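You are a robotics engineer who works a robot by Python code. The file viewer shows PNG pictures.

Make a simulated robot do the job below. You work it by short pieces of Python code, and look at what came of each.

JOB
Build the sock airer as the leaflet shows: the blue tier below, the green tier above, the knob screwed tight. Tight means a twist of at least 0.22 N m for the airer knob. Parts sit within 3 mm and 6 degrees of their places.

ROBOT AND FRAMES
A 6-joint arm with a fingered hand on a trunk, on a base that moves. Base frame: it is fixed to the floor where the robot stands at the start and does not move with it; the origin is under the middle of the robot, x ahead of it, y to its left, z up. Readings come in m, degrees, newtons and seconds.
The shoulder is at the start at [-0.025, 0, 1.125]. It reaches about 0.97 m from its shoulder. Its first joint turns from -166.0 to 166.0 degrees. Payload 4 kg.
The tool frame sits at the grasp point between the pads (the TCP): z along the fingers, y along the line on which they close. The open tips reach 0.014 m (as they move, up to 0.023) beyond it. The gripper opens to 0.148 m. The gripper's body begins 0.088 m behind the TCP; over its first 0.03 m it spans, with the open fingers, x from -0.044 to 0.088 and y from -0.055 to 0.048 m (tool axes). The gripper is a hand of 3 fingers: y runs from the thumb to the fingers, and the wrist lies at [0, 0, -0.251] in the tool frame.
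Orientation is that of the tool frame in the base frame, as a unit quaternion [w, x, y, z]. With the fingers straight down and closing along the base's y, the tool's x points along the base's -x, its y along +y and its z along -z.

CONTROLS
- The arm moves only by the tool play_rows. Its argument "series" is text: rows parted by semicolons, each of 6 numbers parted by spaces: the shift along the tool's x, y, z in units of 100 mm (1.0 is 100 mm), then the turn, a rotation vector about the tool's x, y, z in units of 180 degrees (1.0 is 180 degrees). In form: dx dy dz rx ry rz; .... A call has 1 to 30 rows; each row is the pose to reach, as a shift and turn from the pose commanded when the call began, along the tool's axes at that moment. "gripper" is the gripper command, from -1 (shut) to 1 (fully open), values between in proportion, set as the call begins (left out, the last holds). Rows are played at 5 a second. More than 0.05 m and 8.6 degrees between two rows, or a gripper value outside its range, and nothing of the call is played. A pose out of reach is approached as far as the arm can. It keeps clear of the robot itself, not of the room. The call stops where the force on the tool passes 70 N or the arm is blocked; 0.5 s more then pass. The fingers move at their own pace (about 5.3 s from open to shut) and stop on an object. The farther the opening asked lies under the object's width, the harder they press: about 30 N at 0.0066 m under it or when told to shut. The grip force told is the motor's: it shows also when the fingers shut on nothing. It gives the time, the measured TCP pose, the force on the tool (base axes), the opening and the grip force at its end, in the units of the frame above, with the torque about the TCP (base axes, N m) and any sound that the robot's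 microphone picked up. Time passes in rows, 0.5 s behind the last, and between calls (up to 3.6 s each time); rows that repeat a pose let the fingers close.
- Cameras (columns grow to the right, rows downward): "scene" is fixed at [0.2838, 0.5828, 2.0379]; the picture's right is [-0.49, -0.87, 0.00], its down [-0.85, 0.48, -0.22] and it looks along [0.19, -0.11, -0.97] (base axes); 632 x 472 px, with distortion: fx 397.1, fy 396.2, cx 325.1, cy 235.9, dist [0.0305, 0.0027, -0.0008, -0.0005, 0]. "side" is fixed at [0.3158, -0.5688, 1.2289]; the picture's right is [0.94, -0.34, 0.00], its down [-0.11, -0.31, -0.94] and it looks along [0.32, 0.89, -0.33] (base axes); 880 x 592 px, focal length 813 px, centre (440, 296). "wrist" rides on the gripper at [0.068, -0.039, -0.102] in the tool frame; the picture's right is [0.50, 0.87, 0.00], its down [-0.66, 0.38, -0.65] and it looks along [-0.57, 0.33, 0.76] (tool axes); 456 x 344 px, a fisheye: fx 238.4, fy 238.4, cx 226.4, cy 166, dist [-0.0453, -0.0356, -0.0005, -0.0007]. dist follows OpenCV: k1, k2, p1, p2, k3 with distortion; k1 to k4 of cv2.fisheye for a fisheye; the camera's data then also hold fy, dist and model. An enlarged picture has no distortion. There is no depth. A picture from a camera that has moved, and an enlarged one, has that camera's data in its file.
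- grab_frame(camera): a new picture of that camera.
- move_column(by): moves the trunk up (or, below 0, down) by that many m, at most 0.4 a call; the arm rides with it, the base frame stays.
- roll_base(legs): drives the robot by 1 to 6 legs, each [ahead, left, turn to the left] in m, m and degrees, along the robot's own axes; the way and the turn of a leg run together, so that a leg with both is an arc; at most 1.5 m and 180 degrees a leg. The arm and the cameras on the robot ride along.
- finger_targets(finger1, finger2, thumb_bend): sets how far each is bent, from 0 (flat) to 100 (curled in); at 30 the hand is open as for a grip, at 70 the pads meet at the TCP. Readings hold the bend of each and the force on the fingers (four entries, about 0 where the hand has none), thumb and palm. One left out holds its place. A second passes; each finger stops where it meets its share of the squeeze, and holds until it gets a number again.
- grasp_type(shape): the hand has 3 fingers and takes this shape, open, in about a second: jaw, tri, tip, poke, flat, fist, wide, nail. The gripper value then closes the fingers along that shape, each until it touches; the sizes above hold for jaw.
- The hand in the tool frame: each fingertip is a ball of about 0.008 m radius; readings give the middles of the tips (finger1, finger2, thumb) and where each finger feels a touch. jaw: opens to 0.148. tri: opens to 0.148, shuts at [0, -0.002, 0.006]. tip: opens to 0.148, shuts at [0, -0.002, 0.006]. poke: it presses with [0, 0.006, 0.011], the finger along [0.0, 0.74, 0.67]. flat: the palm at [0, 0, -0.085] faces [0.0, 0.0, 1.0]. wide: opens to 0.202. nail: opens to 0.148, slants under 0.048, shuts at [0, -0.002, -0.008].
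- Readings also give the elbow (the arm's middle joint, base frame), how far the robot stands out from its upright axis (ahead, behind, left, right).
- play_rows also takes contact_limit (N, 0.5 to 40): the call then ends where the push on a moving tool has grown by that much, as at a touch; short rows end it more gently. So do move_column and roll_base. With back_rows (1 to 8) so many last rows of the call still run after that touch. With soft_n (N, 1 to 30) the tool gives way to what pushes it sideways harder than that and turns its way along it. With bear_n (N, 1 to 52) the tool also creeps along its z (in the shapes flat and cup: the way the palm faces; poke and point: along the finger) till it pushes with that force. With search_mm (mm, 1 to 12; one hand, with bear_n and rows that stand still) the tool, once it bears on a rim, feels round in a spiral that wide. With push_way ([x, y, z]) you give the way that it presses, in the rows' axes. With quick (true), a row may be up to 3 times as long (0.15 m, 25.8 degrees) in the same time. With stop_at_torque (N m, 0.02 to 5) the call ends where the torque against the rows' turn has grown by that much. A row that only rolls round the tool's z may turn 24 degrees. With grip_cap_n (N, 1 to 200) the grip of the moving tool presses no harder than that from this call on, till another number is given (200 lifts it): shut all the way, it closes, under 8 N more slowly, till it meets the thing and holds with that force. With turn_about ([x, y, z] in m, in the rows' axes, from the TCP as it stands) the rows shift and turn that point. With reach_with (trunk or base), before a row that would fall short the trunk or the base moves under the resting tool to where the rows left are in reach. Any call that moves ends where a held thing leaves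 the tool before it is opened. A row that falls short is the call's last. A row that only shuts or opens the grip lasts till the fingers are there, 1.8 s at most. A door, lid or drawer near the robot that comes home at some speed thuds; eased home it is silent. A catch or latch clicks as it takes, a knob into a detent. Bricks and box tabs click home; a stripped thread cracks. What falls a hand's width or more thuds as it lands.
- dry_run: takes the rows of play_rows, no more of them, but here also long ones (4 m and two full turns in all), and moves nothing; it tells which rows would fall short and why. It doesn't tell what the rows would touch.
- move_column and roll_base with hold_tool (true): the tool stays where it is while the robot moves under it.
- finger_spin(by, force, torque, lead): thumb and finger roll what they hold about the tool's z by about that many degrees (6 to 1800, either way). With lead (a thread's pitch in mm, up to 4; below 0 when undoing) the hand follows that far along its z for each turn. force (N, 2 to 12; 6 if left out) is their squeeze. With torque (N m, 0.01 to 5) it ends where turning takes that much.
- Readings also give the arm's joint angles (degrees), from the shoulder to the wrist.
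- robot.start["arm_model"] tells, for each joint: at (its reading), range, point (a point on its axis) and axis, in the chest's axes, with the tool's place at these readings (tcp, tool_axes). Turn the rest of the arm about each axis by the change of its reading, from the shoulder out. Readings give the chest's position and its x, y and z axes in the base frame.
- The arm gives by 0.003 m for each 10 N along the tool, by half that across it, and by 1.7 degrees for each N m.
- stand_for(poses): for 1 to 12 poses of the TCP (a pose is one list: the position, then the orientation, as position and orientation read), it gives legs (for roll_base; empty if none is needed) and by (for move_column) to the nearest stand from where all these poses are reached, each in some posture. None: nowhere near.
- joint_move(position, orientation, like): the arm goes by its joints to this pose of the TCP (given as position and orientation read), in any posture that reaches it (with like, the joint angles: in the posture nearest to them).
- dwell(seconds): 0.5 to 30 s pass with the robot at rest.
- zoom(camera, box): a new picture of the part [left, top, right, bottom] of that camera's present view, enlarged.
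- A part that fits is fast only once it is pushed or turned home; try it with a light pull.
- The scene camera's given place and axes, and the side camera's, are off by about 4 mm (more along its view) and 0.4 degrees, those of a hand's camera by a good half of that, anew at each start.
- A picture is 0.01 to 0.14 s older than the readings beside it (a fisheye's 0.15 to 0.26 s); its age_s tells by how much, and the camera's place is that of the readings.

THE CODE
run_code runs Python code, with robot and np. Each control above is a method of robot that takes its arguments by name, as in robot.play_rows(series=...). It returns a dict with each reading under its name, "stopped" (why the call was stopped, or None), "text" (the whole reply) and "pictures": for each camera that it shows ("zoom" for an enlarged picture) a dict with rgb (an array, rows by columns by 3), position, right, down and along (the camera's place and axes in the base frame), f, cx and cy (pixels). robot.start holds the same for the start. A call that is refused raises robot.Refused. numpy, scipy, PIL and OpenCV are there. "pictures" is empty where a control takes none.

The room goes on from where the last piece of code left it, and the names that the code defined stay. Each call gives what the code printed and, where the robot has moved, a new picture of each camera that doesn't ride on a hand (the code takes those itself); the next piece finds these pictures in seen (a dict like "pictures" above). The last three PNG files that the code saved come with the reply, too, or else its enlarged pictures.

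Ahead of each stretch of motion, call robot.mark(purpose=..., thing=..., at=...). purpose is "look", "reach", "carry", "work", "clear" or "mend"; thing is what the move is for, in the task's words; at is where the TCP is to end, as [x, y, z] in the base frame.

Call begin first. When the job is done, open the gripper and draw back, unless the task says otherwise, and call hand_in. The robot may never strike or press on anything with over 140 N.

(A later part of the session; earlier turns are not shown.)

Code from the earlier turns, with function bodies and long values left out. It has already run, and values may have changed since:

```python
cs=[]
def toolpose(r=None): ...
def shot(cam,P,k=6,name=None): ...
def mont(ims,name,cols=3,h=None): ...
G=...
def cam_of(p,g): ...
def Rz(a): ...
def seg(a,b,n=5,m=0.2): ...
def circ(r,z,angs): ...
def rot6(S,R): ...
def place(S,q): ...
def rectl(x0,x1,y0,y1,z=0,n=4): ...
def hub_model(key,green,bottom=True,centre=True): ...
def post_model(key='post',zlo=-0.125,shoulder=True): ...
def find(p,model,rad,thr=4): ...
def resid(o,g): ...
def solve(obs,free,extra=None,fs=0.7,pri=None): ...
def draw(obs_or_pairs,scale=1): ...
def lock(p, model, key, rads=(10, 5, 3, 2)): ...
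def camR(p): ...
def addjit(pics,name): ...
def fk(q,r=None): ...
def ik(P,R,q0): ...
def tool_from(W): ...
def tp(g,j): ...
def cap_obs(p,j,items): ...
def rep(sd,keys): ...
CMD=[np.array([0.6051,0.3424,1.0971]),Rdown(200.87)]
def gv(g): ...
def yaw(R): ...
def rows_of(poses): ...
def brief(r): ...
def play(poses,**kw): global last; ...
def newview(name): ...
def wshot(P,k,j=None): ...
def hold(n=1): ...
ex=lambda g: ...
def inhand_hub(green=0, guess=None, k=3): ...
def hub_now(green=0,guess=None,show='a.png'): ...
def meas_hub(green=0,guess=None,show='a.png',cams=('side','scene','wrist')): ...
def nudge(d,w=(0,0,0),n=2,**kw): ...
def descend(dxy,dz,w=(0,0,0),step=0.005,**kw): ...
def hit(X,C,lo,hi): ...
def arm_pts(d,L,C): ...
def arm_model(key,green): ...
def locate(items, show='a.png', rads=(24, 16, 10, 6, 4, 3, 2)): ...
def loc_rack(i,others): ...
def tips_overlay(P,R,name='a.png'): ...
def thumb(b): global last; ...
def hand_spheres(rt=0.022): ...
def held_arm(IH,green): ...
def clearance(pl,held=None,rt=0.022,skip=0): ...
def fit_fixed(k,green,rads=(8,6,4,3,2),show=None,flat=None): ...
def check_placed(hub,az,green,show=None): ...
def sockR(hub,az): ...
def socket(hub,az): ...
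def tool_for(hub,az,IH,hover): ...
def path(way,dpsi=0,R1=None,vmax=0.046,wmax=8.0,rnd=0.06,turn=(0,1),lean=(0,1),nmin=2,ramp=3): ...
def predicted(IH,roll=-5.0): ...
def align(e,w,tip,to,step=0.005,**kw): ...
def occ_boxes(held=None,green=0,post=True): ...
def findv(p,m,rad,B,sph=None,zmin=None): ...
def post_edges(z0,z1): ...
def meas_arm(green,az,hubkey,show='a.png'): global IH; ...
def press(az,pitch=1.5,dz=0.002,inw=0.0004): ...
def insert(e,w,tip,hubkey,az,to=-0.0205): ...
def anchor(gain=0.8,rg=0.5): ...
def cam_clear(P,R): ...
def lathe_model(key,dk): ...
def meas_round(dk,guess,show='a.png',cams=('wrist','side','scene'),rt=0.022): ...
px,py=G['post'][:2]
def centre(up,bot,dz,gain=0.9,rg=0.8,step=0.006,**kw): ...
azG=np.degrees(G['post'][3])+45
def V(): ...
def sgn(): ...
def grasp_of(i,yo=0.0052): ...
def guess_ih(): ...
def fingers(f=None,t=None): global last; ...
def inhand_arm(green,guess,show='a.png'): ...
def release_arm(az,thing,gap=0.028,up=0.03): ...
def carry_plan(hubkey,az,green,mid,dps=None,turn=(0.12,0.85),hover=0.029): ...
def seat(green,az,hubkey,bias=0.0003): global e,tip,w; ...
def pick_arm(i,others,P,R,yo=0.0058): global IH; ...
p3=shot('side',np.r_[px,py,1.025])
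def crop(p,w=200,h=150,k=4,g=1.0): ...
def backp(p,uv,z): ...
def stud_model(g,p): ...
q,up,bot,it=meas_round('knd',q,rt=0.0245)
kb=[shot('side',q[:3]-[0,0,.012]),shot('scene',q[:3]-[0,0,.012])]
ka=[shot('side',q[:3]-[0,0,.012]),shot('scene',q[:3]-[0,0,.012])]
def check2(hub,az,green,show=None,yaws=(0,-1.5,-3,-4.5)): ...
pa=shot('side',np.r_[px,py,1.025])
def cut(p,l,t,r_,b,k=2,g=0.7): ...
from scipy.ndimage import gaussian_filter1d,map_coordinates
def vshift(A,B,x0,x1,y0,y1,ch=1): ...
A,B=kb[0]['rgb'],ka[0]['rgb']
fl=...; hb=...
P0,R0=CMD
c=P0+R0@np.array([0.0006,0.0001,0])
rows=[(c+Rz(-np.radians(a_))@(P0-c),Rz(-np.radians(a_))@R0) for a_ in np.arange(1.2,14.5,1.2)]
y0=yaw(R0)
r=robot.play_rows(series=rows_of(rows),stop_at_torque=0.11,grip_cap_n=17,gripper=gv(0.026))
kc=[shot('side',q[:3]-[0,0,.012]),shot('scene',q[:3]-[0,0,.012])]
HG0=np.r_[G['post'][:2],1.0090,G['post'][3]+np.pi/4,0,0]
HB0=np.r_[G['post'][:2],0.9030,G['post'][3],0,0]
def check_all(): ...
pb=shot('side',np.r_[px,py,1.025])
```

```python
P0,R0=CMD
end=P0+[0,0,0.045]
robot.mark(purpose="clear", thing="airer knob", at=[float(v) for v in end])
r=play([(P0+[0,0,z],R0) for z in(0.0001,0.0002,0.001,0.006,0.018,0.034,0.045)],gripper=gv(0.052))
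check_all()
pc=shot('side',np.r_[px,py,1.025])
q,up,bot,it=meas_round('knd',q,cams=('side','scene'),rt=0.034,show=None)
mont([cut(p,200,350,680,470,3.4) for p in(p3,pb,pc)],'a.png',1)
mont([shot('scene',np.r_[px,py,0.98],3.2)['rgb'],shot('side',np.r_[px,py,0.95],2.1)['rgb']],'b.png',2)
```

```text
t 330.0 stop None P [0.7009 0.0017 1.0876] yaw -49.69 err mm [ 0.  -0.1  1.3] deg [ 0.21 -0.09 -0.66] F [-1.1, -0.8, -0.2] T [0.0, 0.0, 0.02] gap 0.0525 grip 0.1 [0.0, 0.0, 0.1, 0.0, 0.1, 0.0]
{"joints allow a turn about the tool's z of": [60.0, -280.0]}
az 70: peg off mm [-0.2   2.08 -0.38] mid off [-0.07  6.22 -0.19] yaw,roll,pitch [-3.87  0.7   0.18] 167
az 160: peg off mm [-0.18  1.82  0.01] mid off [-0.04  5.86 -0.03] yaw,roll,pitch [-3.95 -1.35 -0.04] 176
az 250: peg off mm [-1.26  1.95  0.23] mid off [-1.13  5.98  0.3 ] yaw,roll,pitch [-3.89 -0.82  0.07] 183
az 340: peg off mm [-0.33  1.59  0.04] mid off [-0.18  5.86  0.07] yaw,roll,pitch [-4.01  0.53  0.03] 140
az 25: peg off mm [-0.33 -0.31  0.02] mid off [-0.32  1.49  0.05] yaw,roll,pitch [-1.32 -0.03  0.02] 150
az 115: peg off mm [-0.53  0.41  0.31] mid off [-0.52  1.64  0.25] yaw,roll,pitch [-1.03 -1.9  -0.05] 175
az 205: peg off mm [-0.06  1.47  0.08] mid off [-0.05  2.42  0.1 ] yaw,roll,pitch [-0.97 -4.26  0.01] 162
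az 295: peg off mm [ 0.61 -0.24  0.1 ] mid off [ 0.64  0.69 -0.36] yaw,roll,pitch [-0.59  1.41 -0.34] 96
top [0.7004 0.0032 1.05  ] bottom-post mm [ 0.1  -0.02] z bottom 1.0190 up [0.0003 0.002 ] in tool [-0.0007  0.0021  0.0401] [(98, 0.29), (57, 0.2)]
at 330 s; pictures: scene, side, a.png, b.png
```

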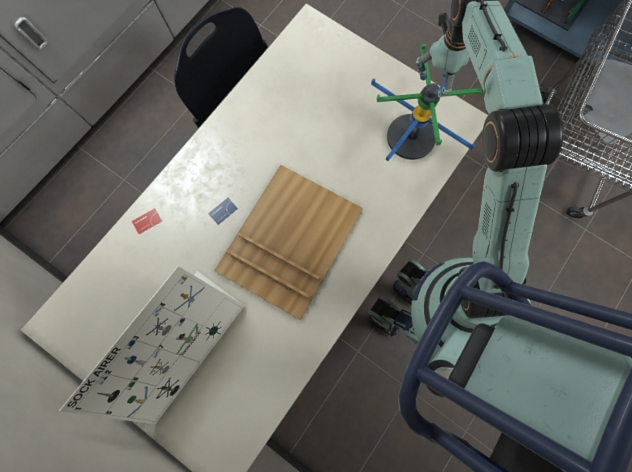

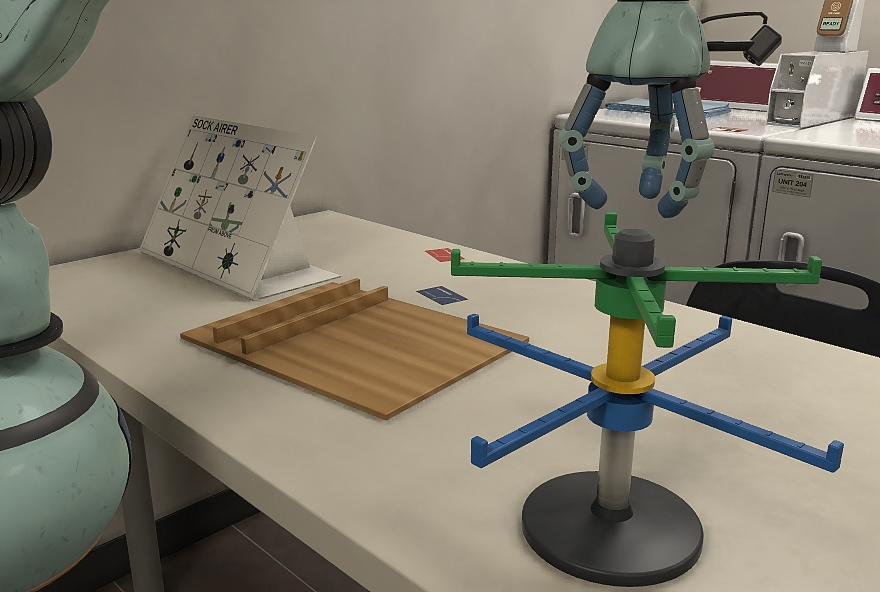

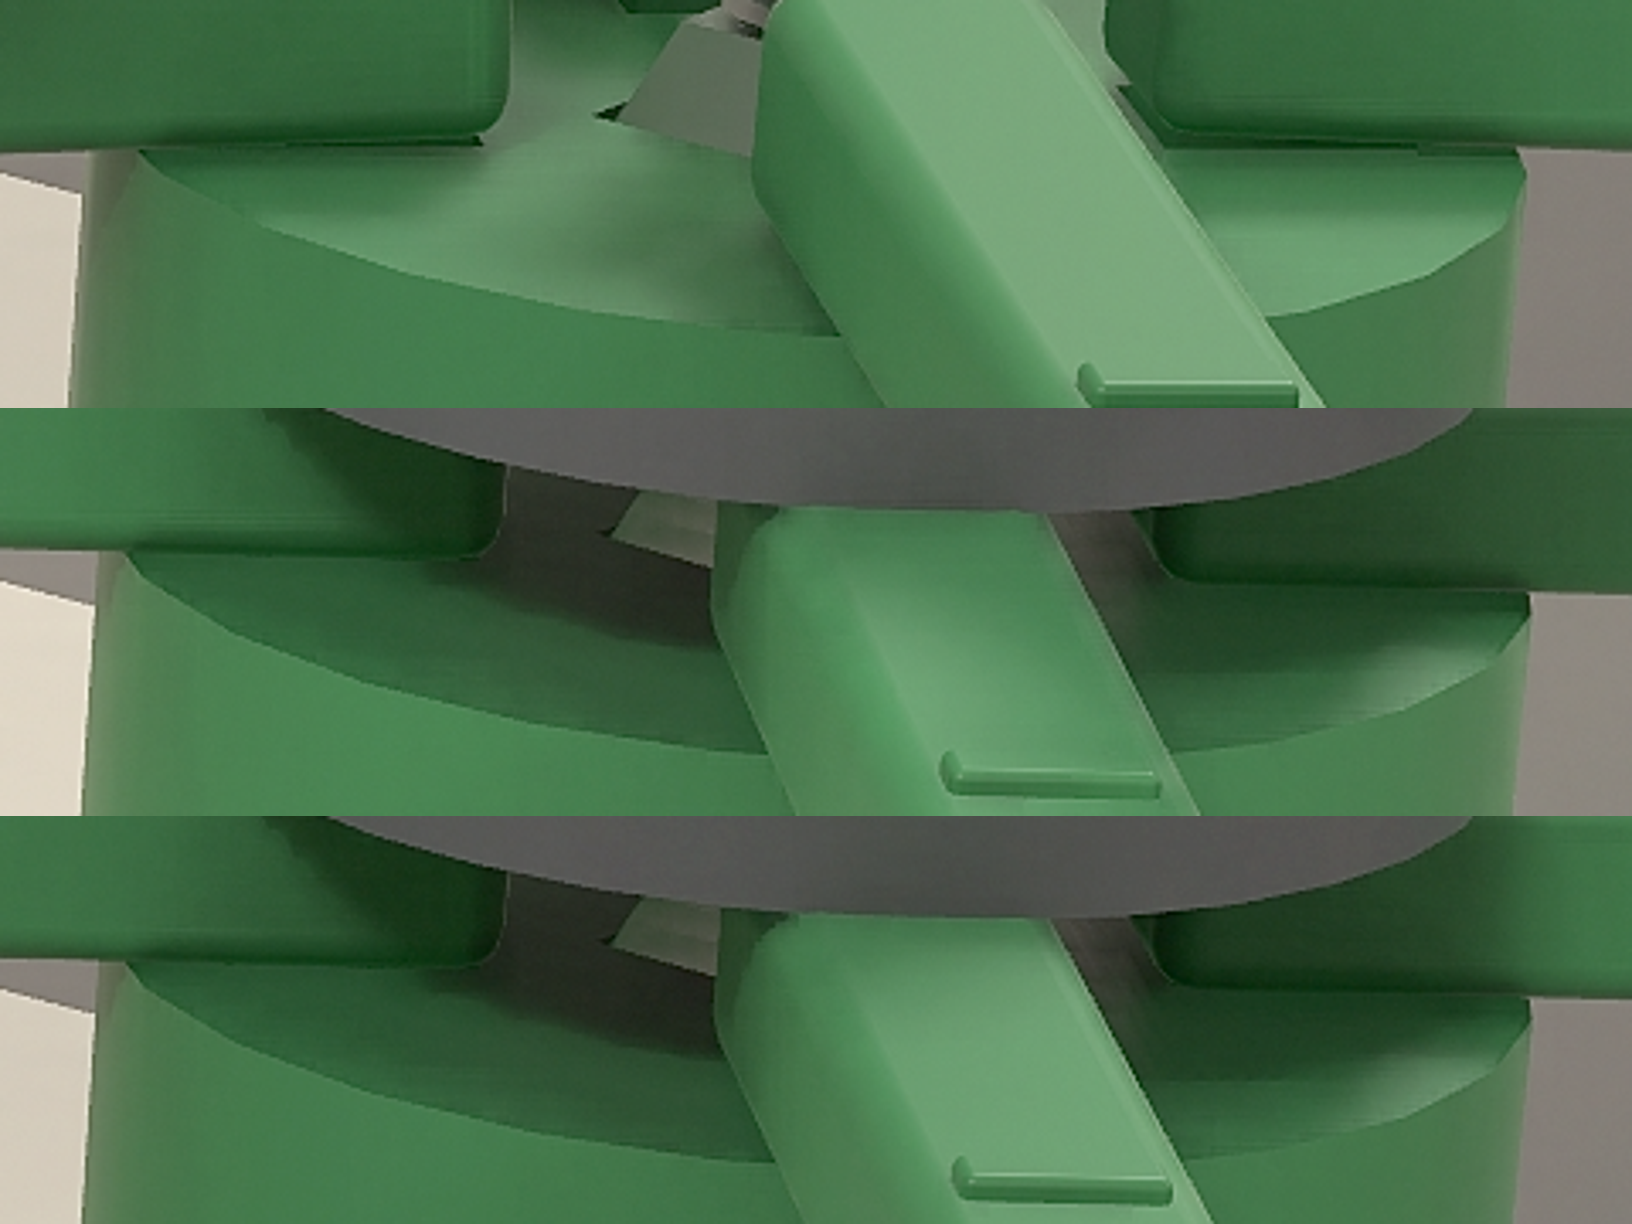

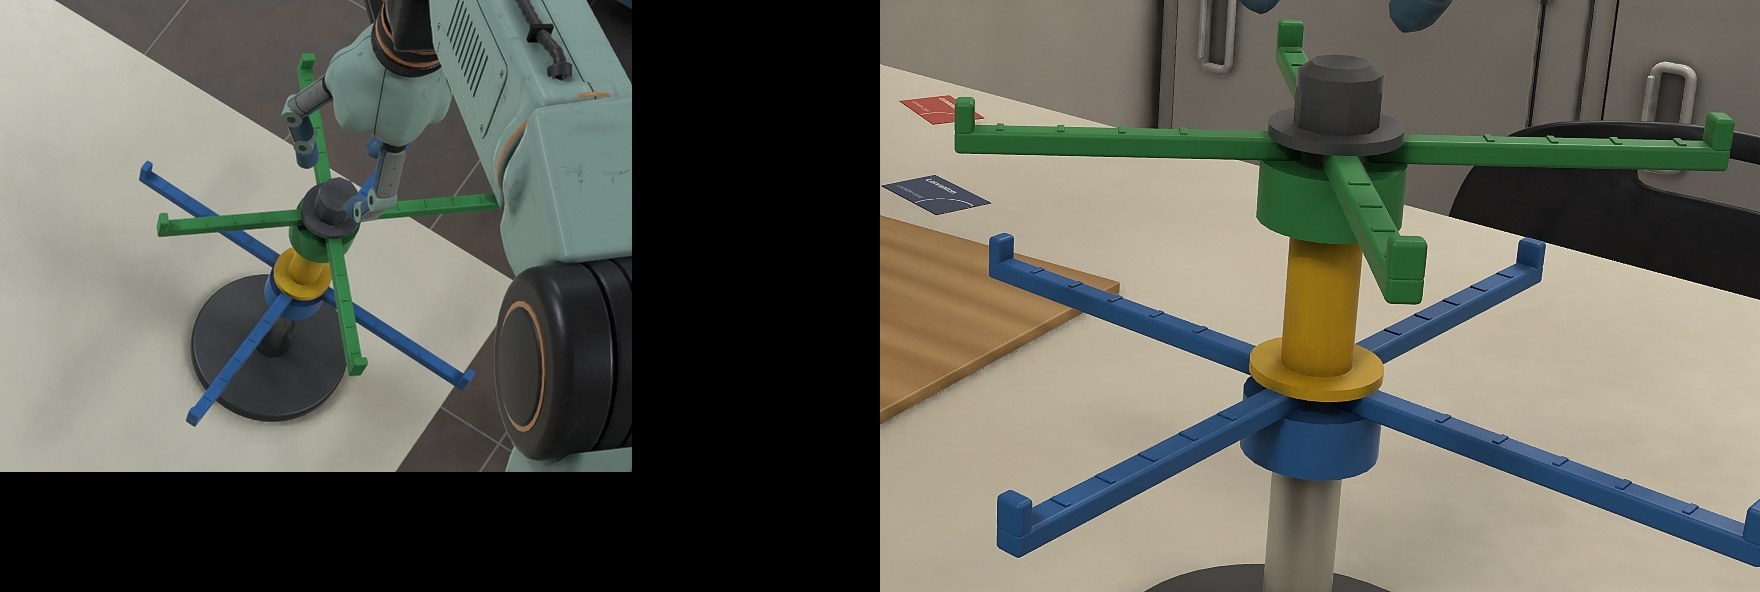

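```python
end=np.array([0.56,0.20,1.17])
pl=path([CMD[0]+[0,0,0.06],end],rnd=0.05,vmax=0.035)
print(len(pl),clearance(pl,rt=0.06));d=robot.dry_run(series=rows_of(pl))['text'];print(d[:100])
assert d.startswith('every')
robot.mark(purpose="clear", thing="sock airer", at=[float(v) for v in end])
r=play(pl,gripper=1.0)
check_all()
q,up,bot,it=meas_round('knd',q,cams=('side','scene'),rt=0.034,show=None)
qy=meas_round('yed',np.r_[px,py,0.983,0,0,0],cams=('side','scene'),rt=0.034,show=None)
mont([shot('scene',np.r_[px,py,0.95],3.2)['rgb'],shot('side',np.r_[px,py,0.91],1.55)['rgb']],'a.png',2)
mont([shot('side',np.mean(cs,axis=0),3)['rgb'],shot('scene',np.mean(cs,axis=0),2.7)['rgb']],'b.png',2)
kd=shot('side',np.array([0.70046,0.00318,1.05006])-[0,0,.012])
mont([cut(p,310,170,600,280,4,0.6) for p in(kc[0],kd)],'c.png',1)
```

```text
12 {'post': (0.056, 0), 'arm4': (0.054, 0), 'arm5': (0.053, 0), 'arm7': (0.045, 0)}
every row is in reach
fingertips at the last pose, as now bent (base frame): [[0.569, 0.167, 1.165],
t 332.7 stop None P [0.5601 0.2027 1.1727] yaw -49.69 err mm [0.1 2.7 2.7] deg [ 0.11 -0.04 -0.66] F [0.7, -1.2, -0.5] T [-0.01, 0.01, 0.0] gap 0.1467 grip 0.0 [0.1, 0.1, 0.0, 0.0, 0.1, 0.0]
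{"joints allow a turn about the tool's z of": [40.0, -300.0]}
az 70: peg off mm [-0.2   1.68  0.68] mid off [-0.03  5.97  0.38] yaw,roll,pitch [-4.03  0.39 -0.28] 158
az 160: peg off mm [-0.18  1.84  0.01] mid off [-0.04  5.86 -0.03] yaw,roll,pitch [-3.93 -1.29 -0.04] 133
az 250: peg off mm [ 1.67  1.19 -0.62] mid off [ 1.8   5.27 -0.62] yaw,roll,pitch [-3.88 -0.11 -0.  ] 140
az 340: peg off mm [-0.29  2.13  0.2 ] mid off [-0.15  6.14  0.16] yaw,roll,pitch [-3.76  0.56 -0.04] 141
az 25: peg off mm [-0.32 -0.51 -0.13] mid off [-0.31  1.4  -0.02] yaw,roll,pitch [-1.4   0.07  0.08] 140
az 115: peg off mm [-0.53  0.5   0.28] mid off [-0.52  1.68  0.23] yaw,roll,pitch [-1.02 -2.34 -0.04] 151
az 205: peg off mm [0.09 1.54 0.03] mid off [0.09 2.45 0.08] yaw,roll,pitch [-0.94 -4.28  0.03] 117
az 295: peg off mm [ 0.89 -1.44 -0.57] mid off [ 0.93 -0.44 -0.98] yaw,roll,pitch [-0.66  1.15 -0.3 ] 101
top [0.6999 0.0025 1.0502] bottom-post mm [-0.42 -0.79] z bottom 1.0193 up [0.0001 0.0024] in tool [0.2444 0.029  0.122 ] [(90, 0.31)]
top [0.7001 0.0027 0.9834] bottom-post mm [-0.13 -0.4 ] z bottom 0.9134 up [-0.0021 -0.0017] in tool [0.2444 0.0302 0.1888] [(73, 0.2)]
at 333 s; pictures: scene, side, a.png, b.png, c.png
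```

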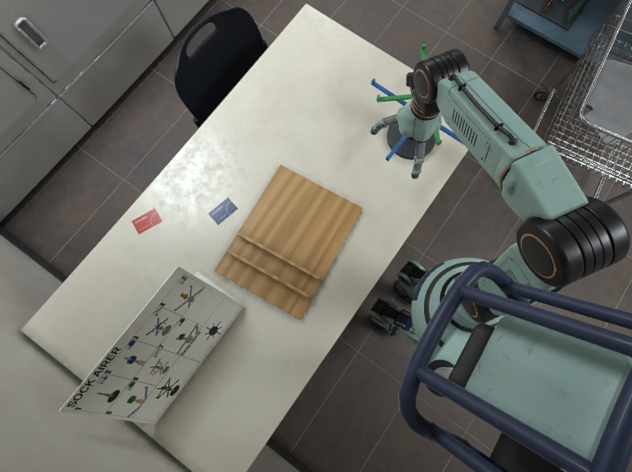

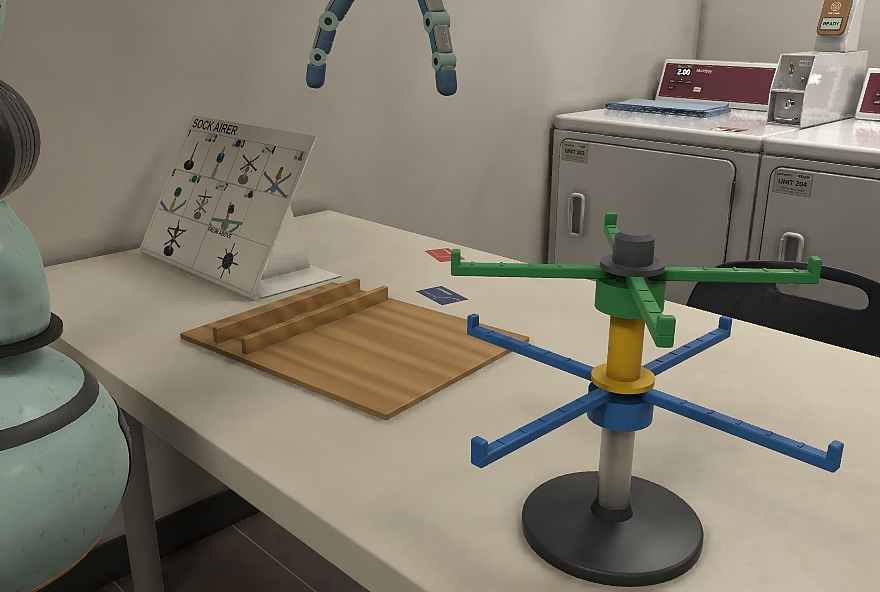

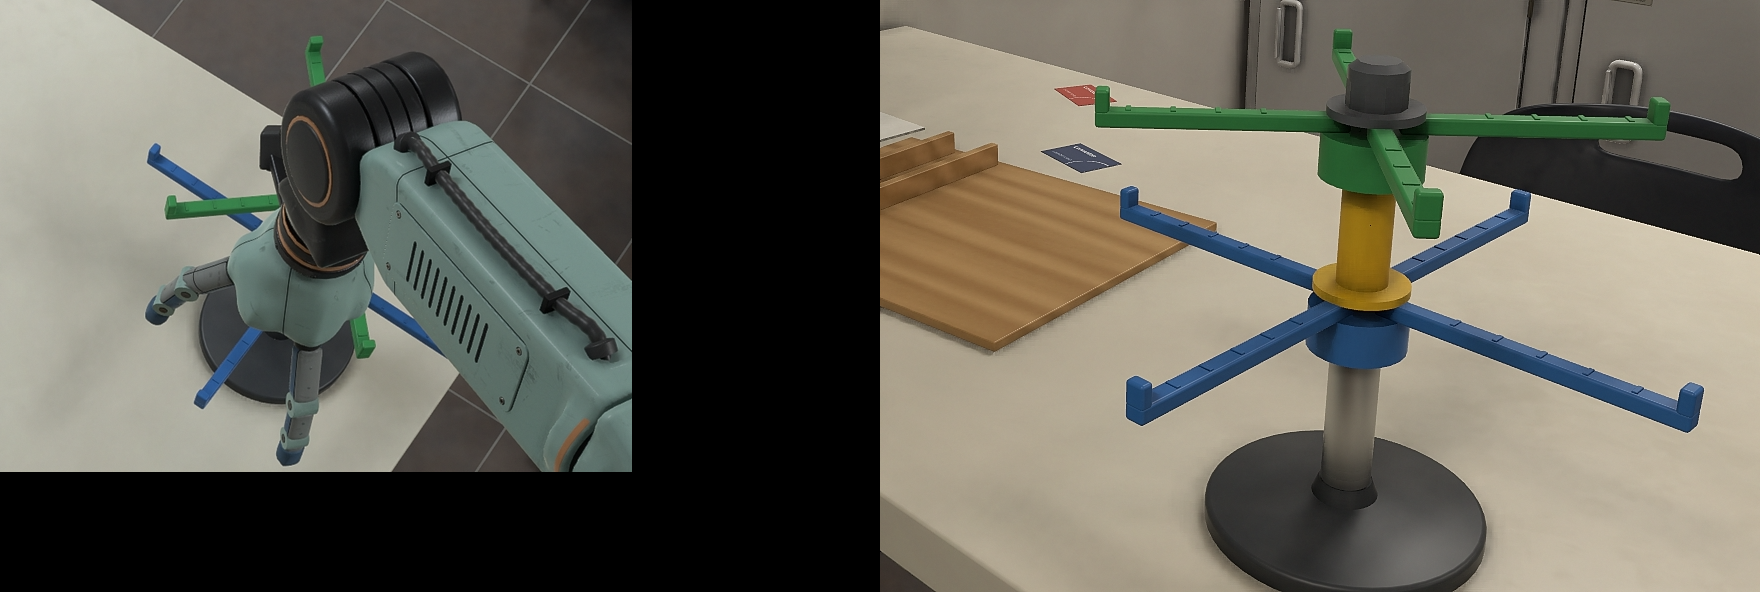

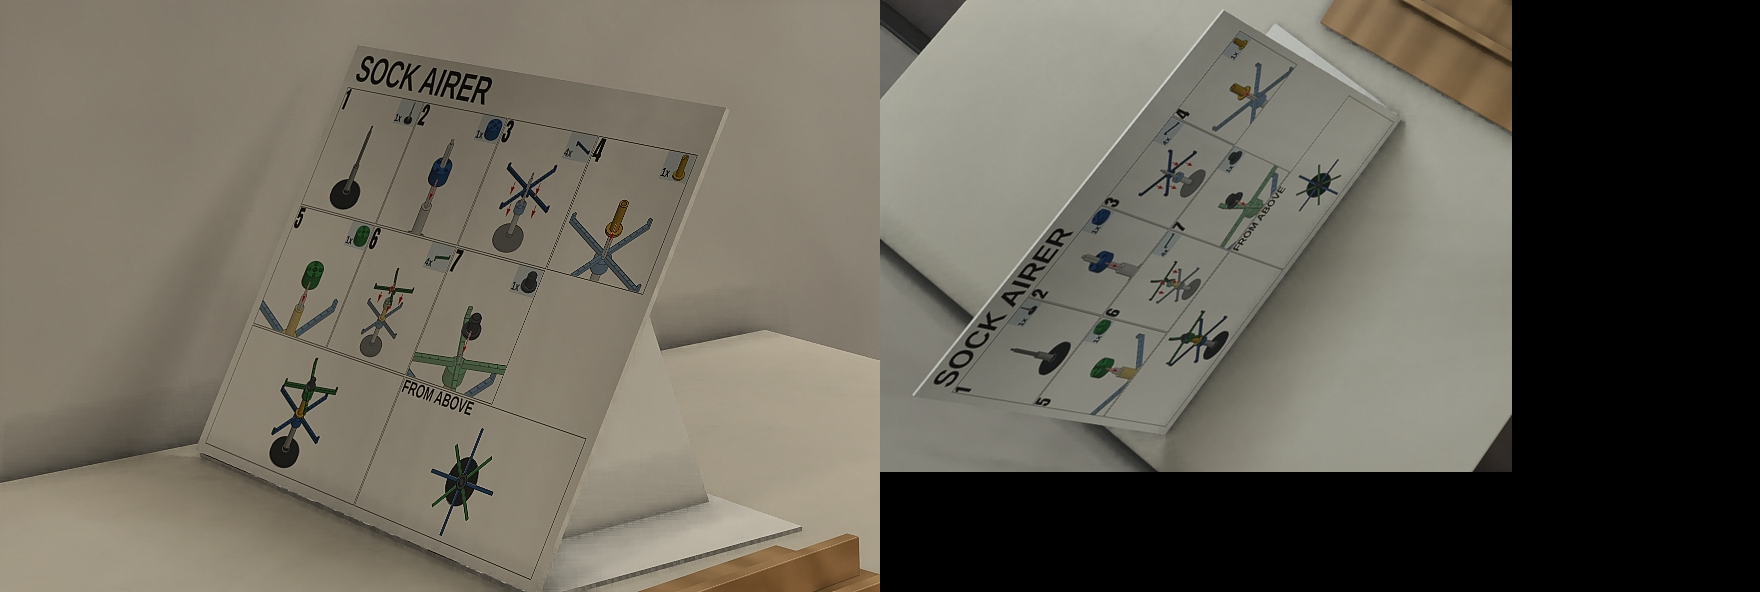

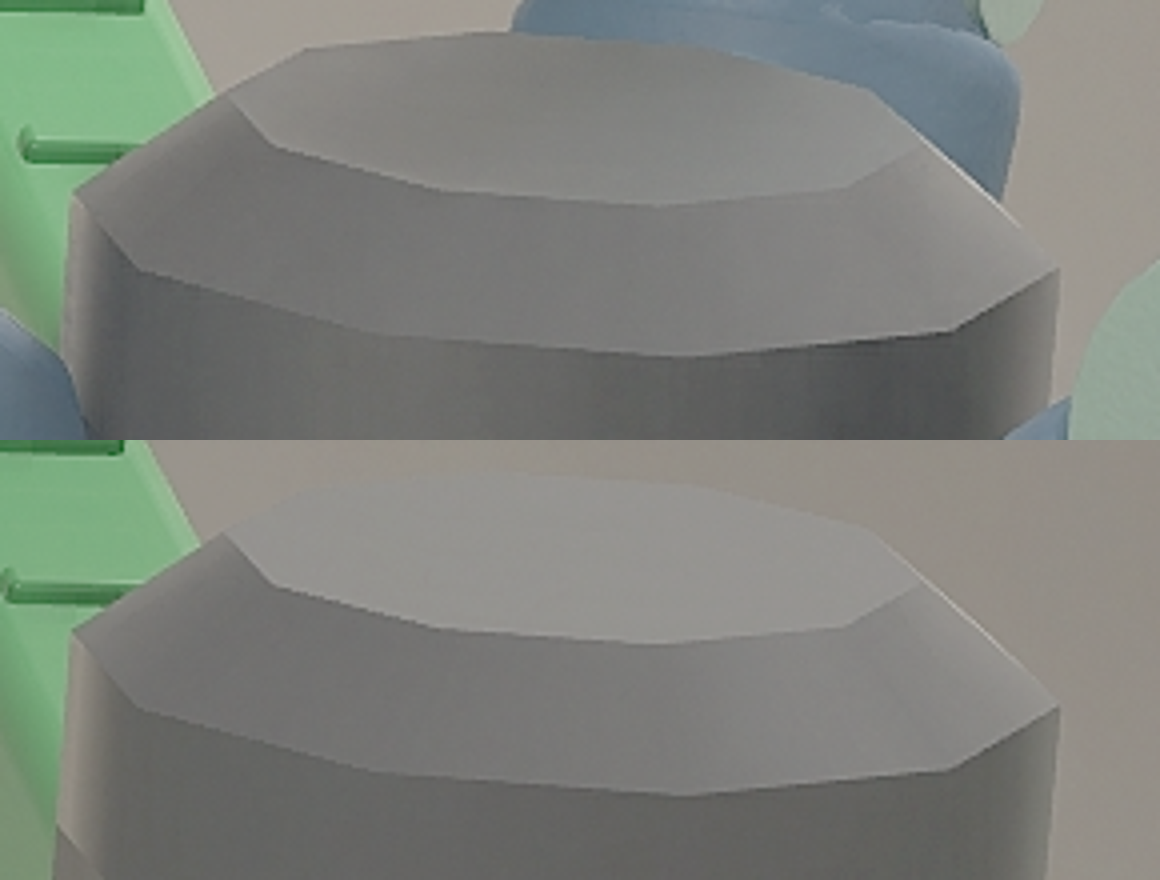

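Request:
hand_in()

```text
Handed in.
```

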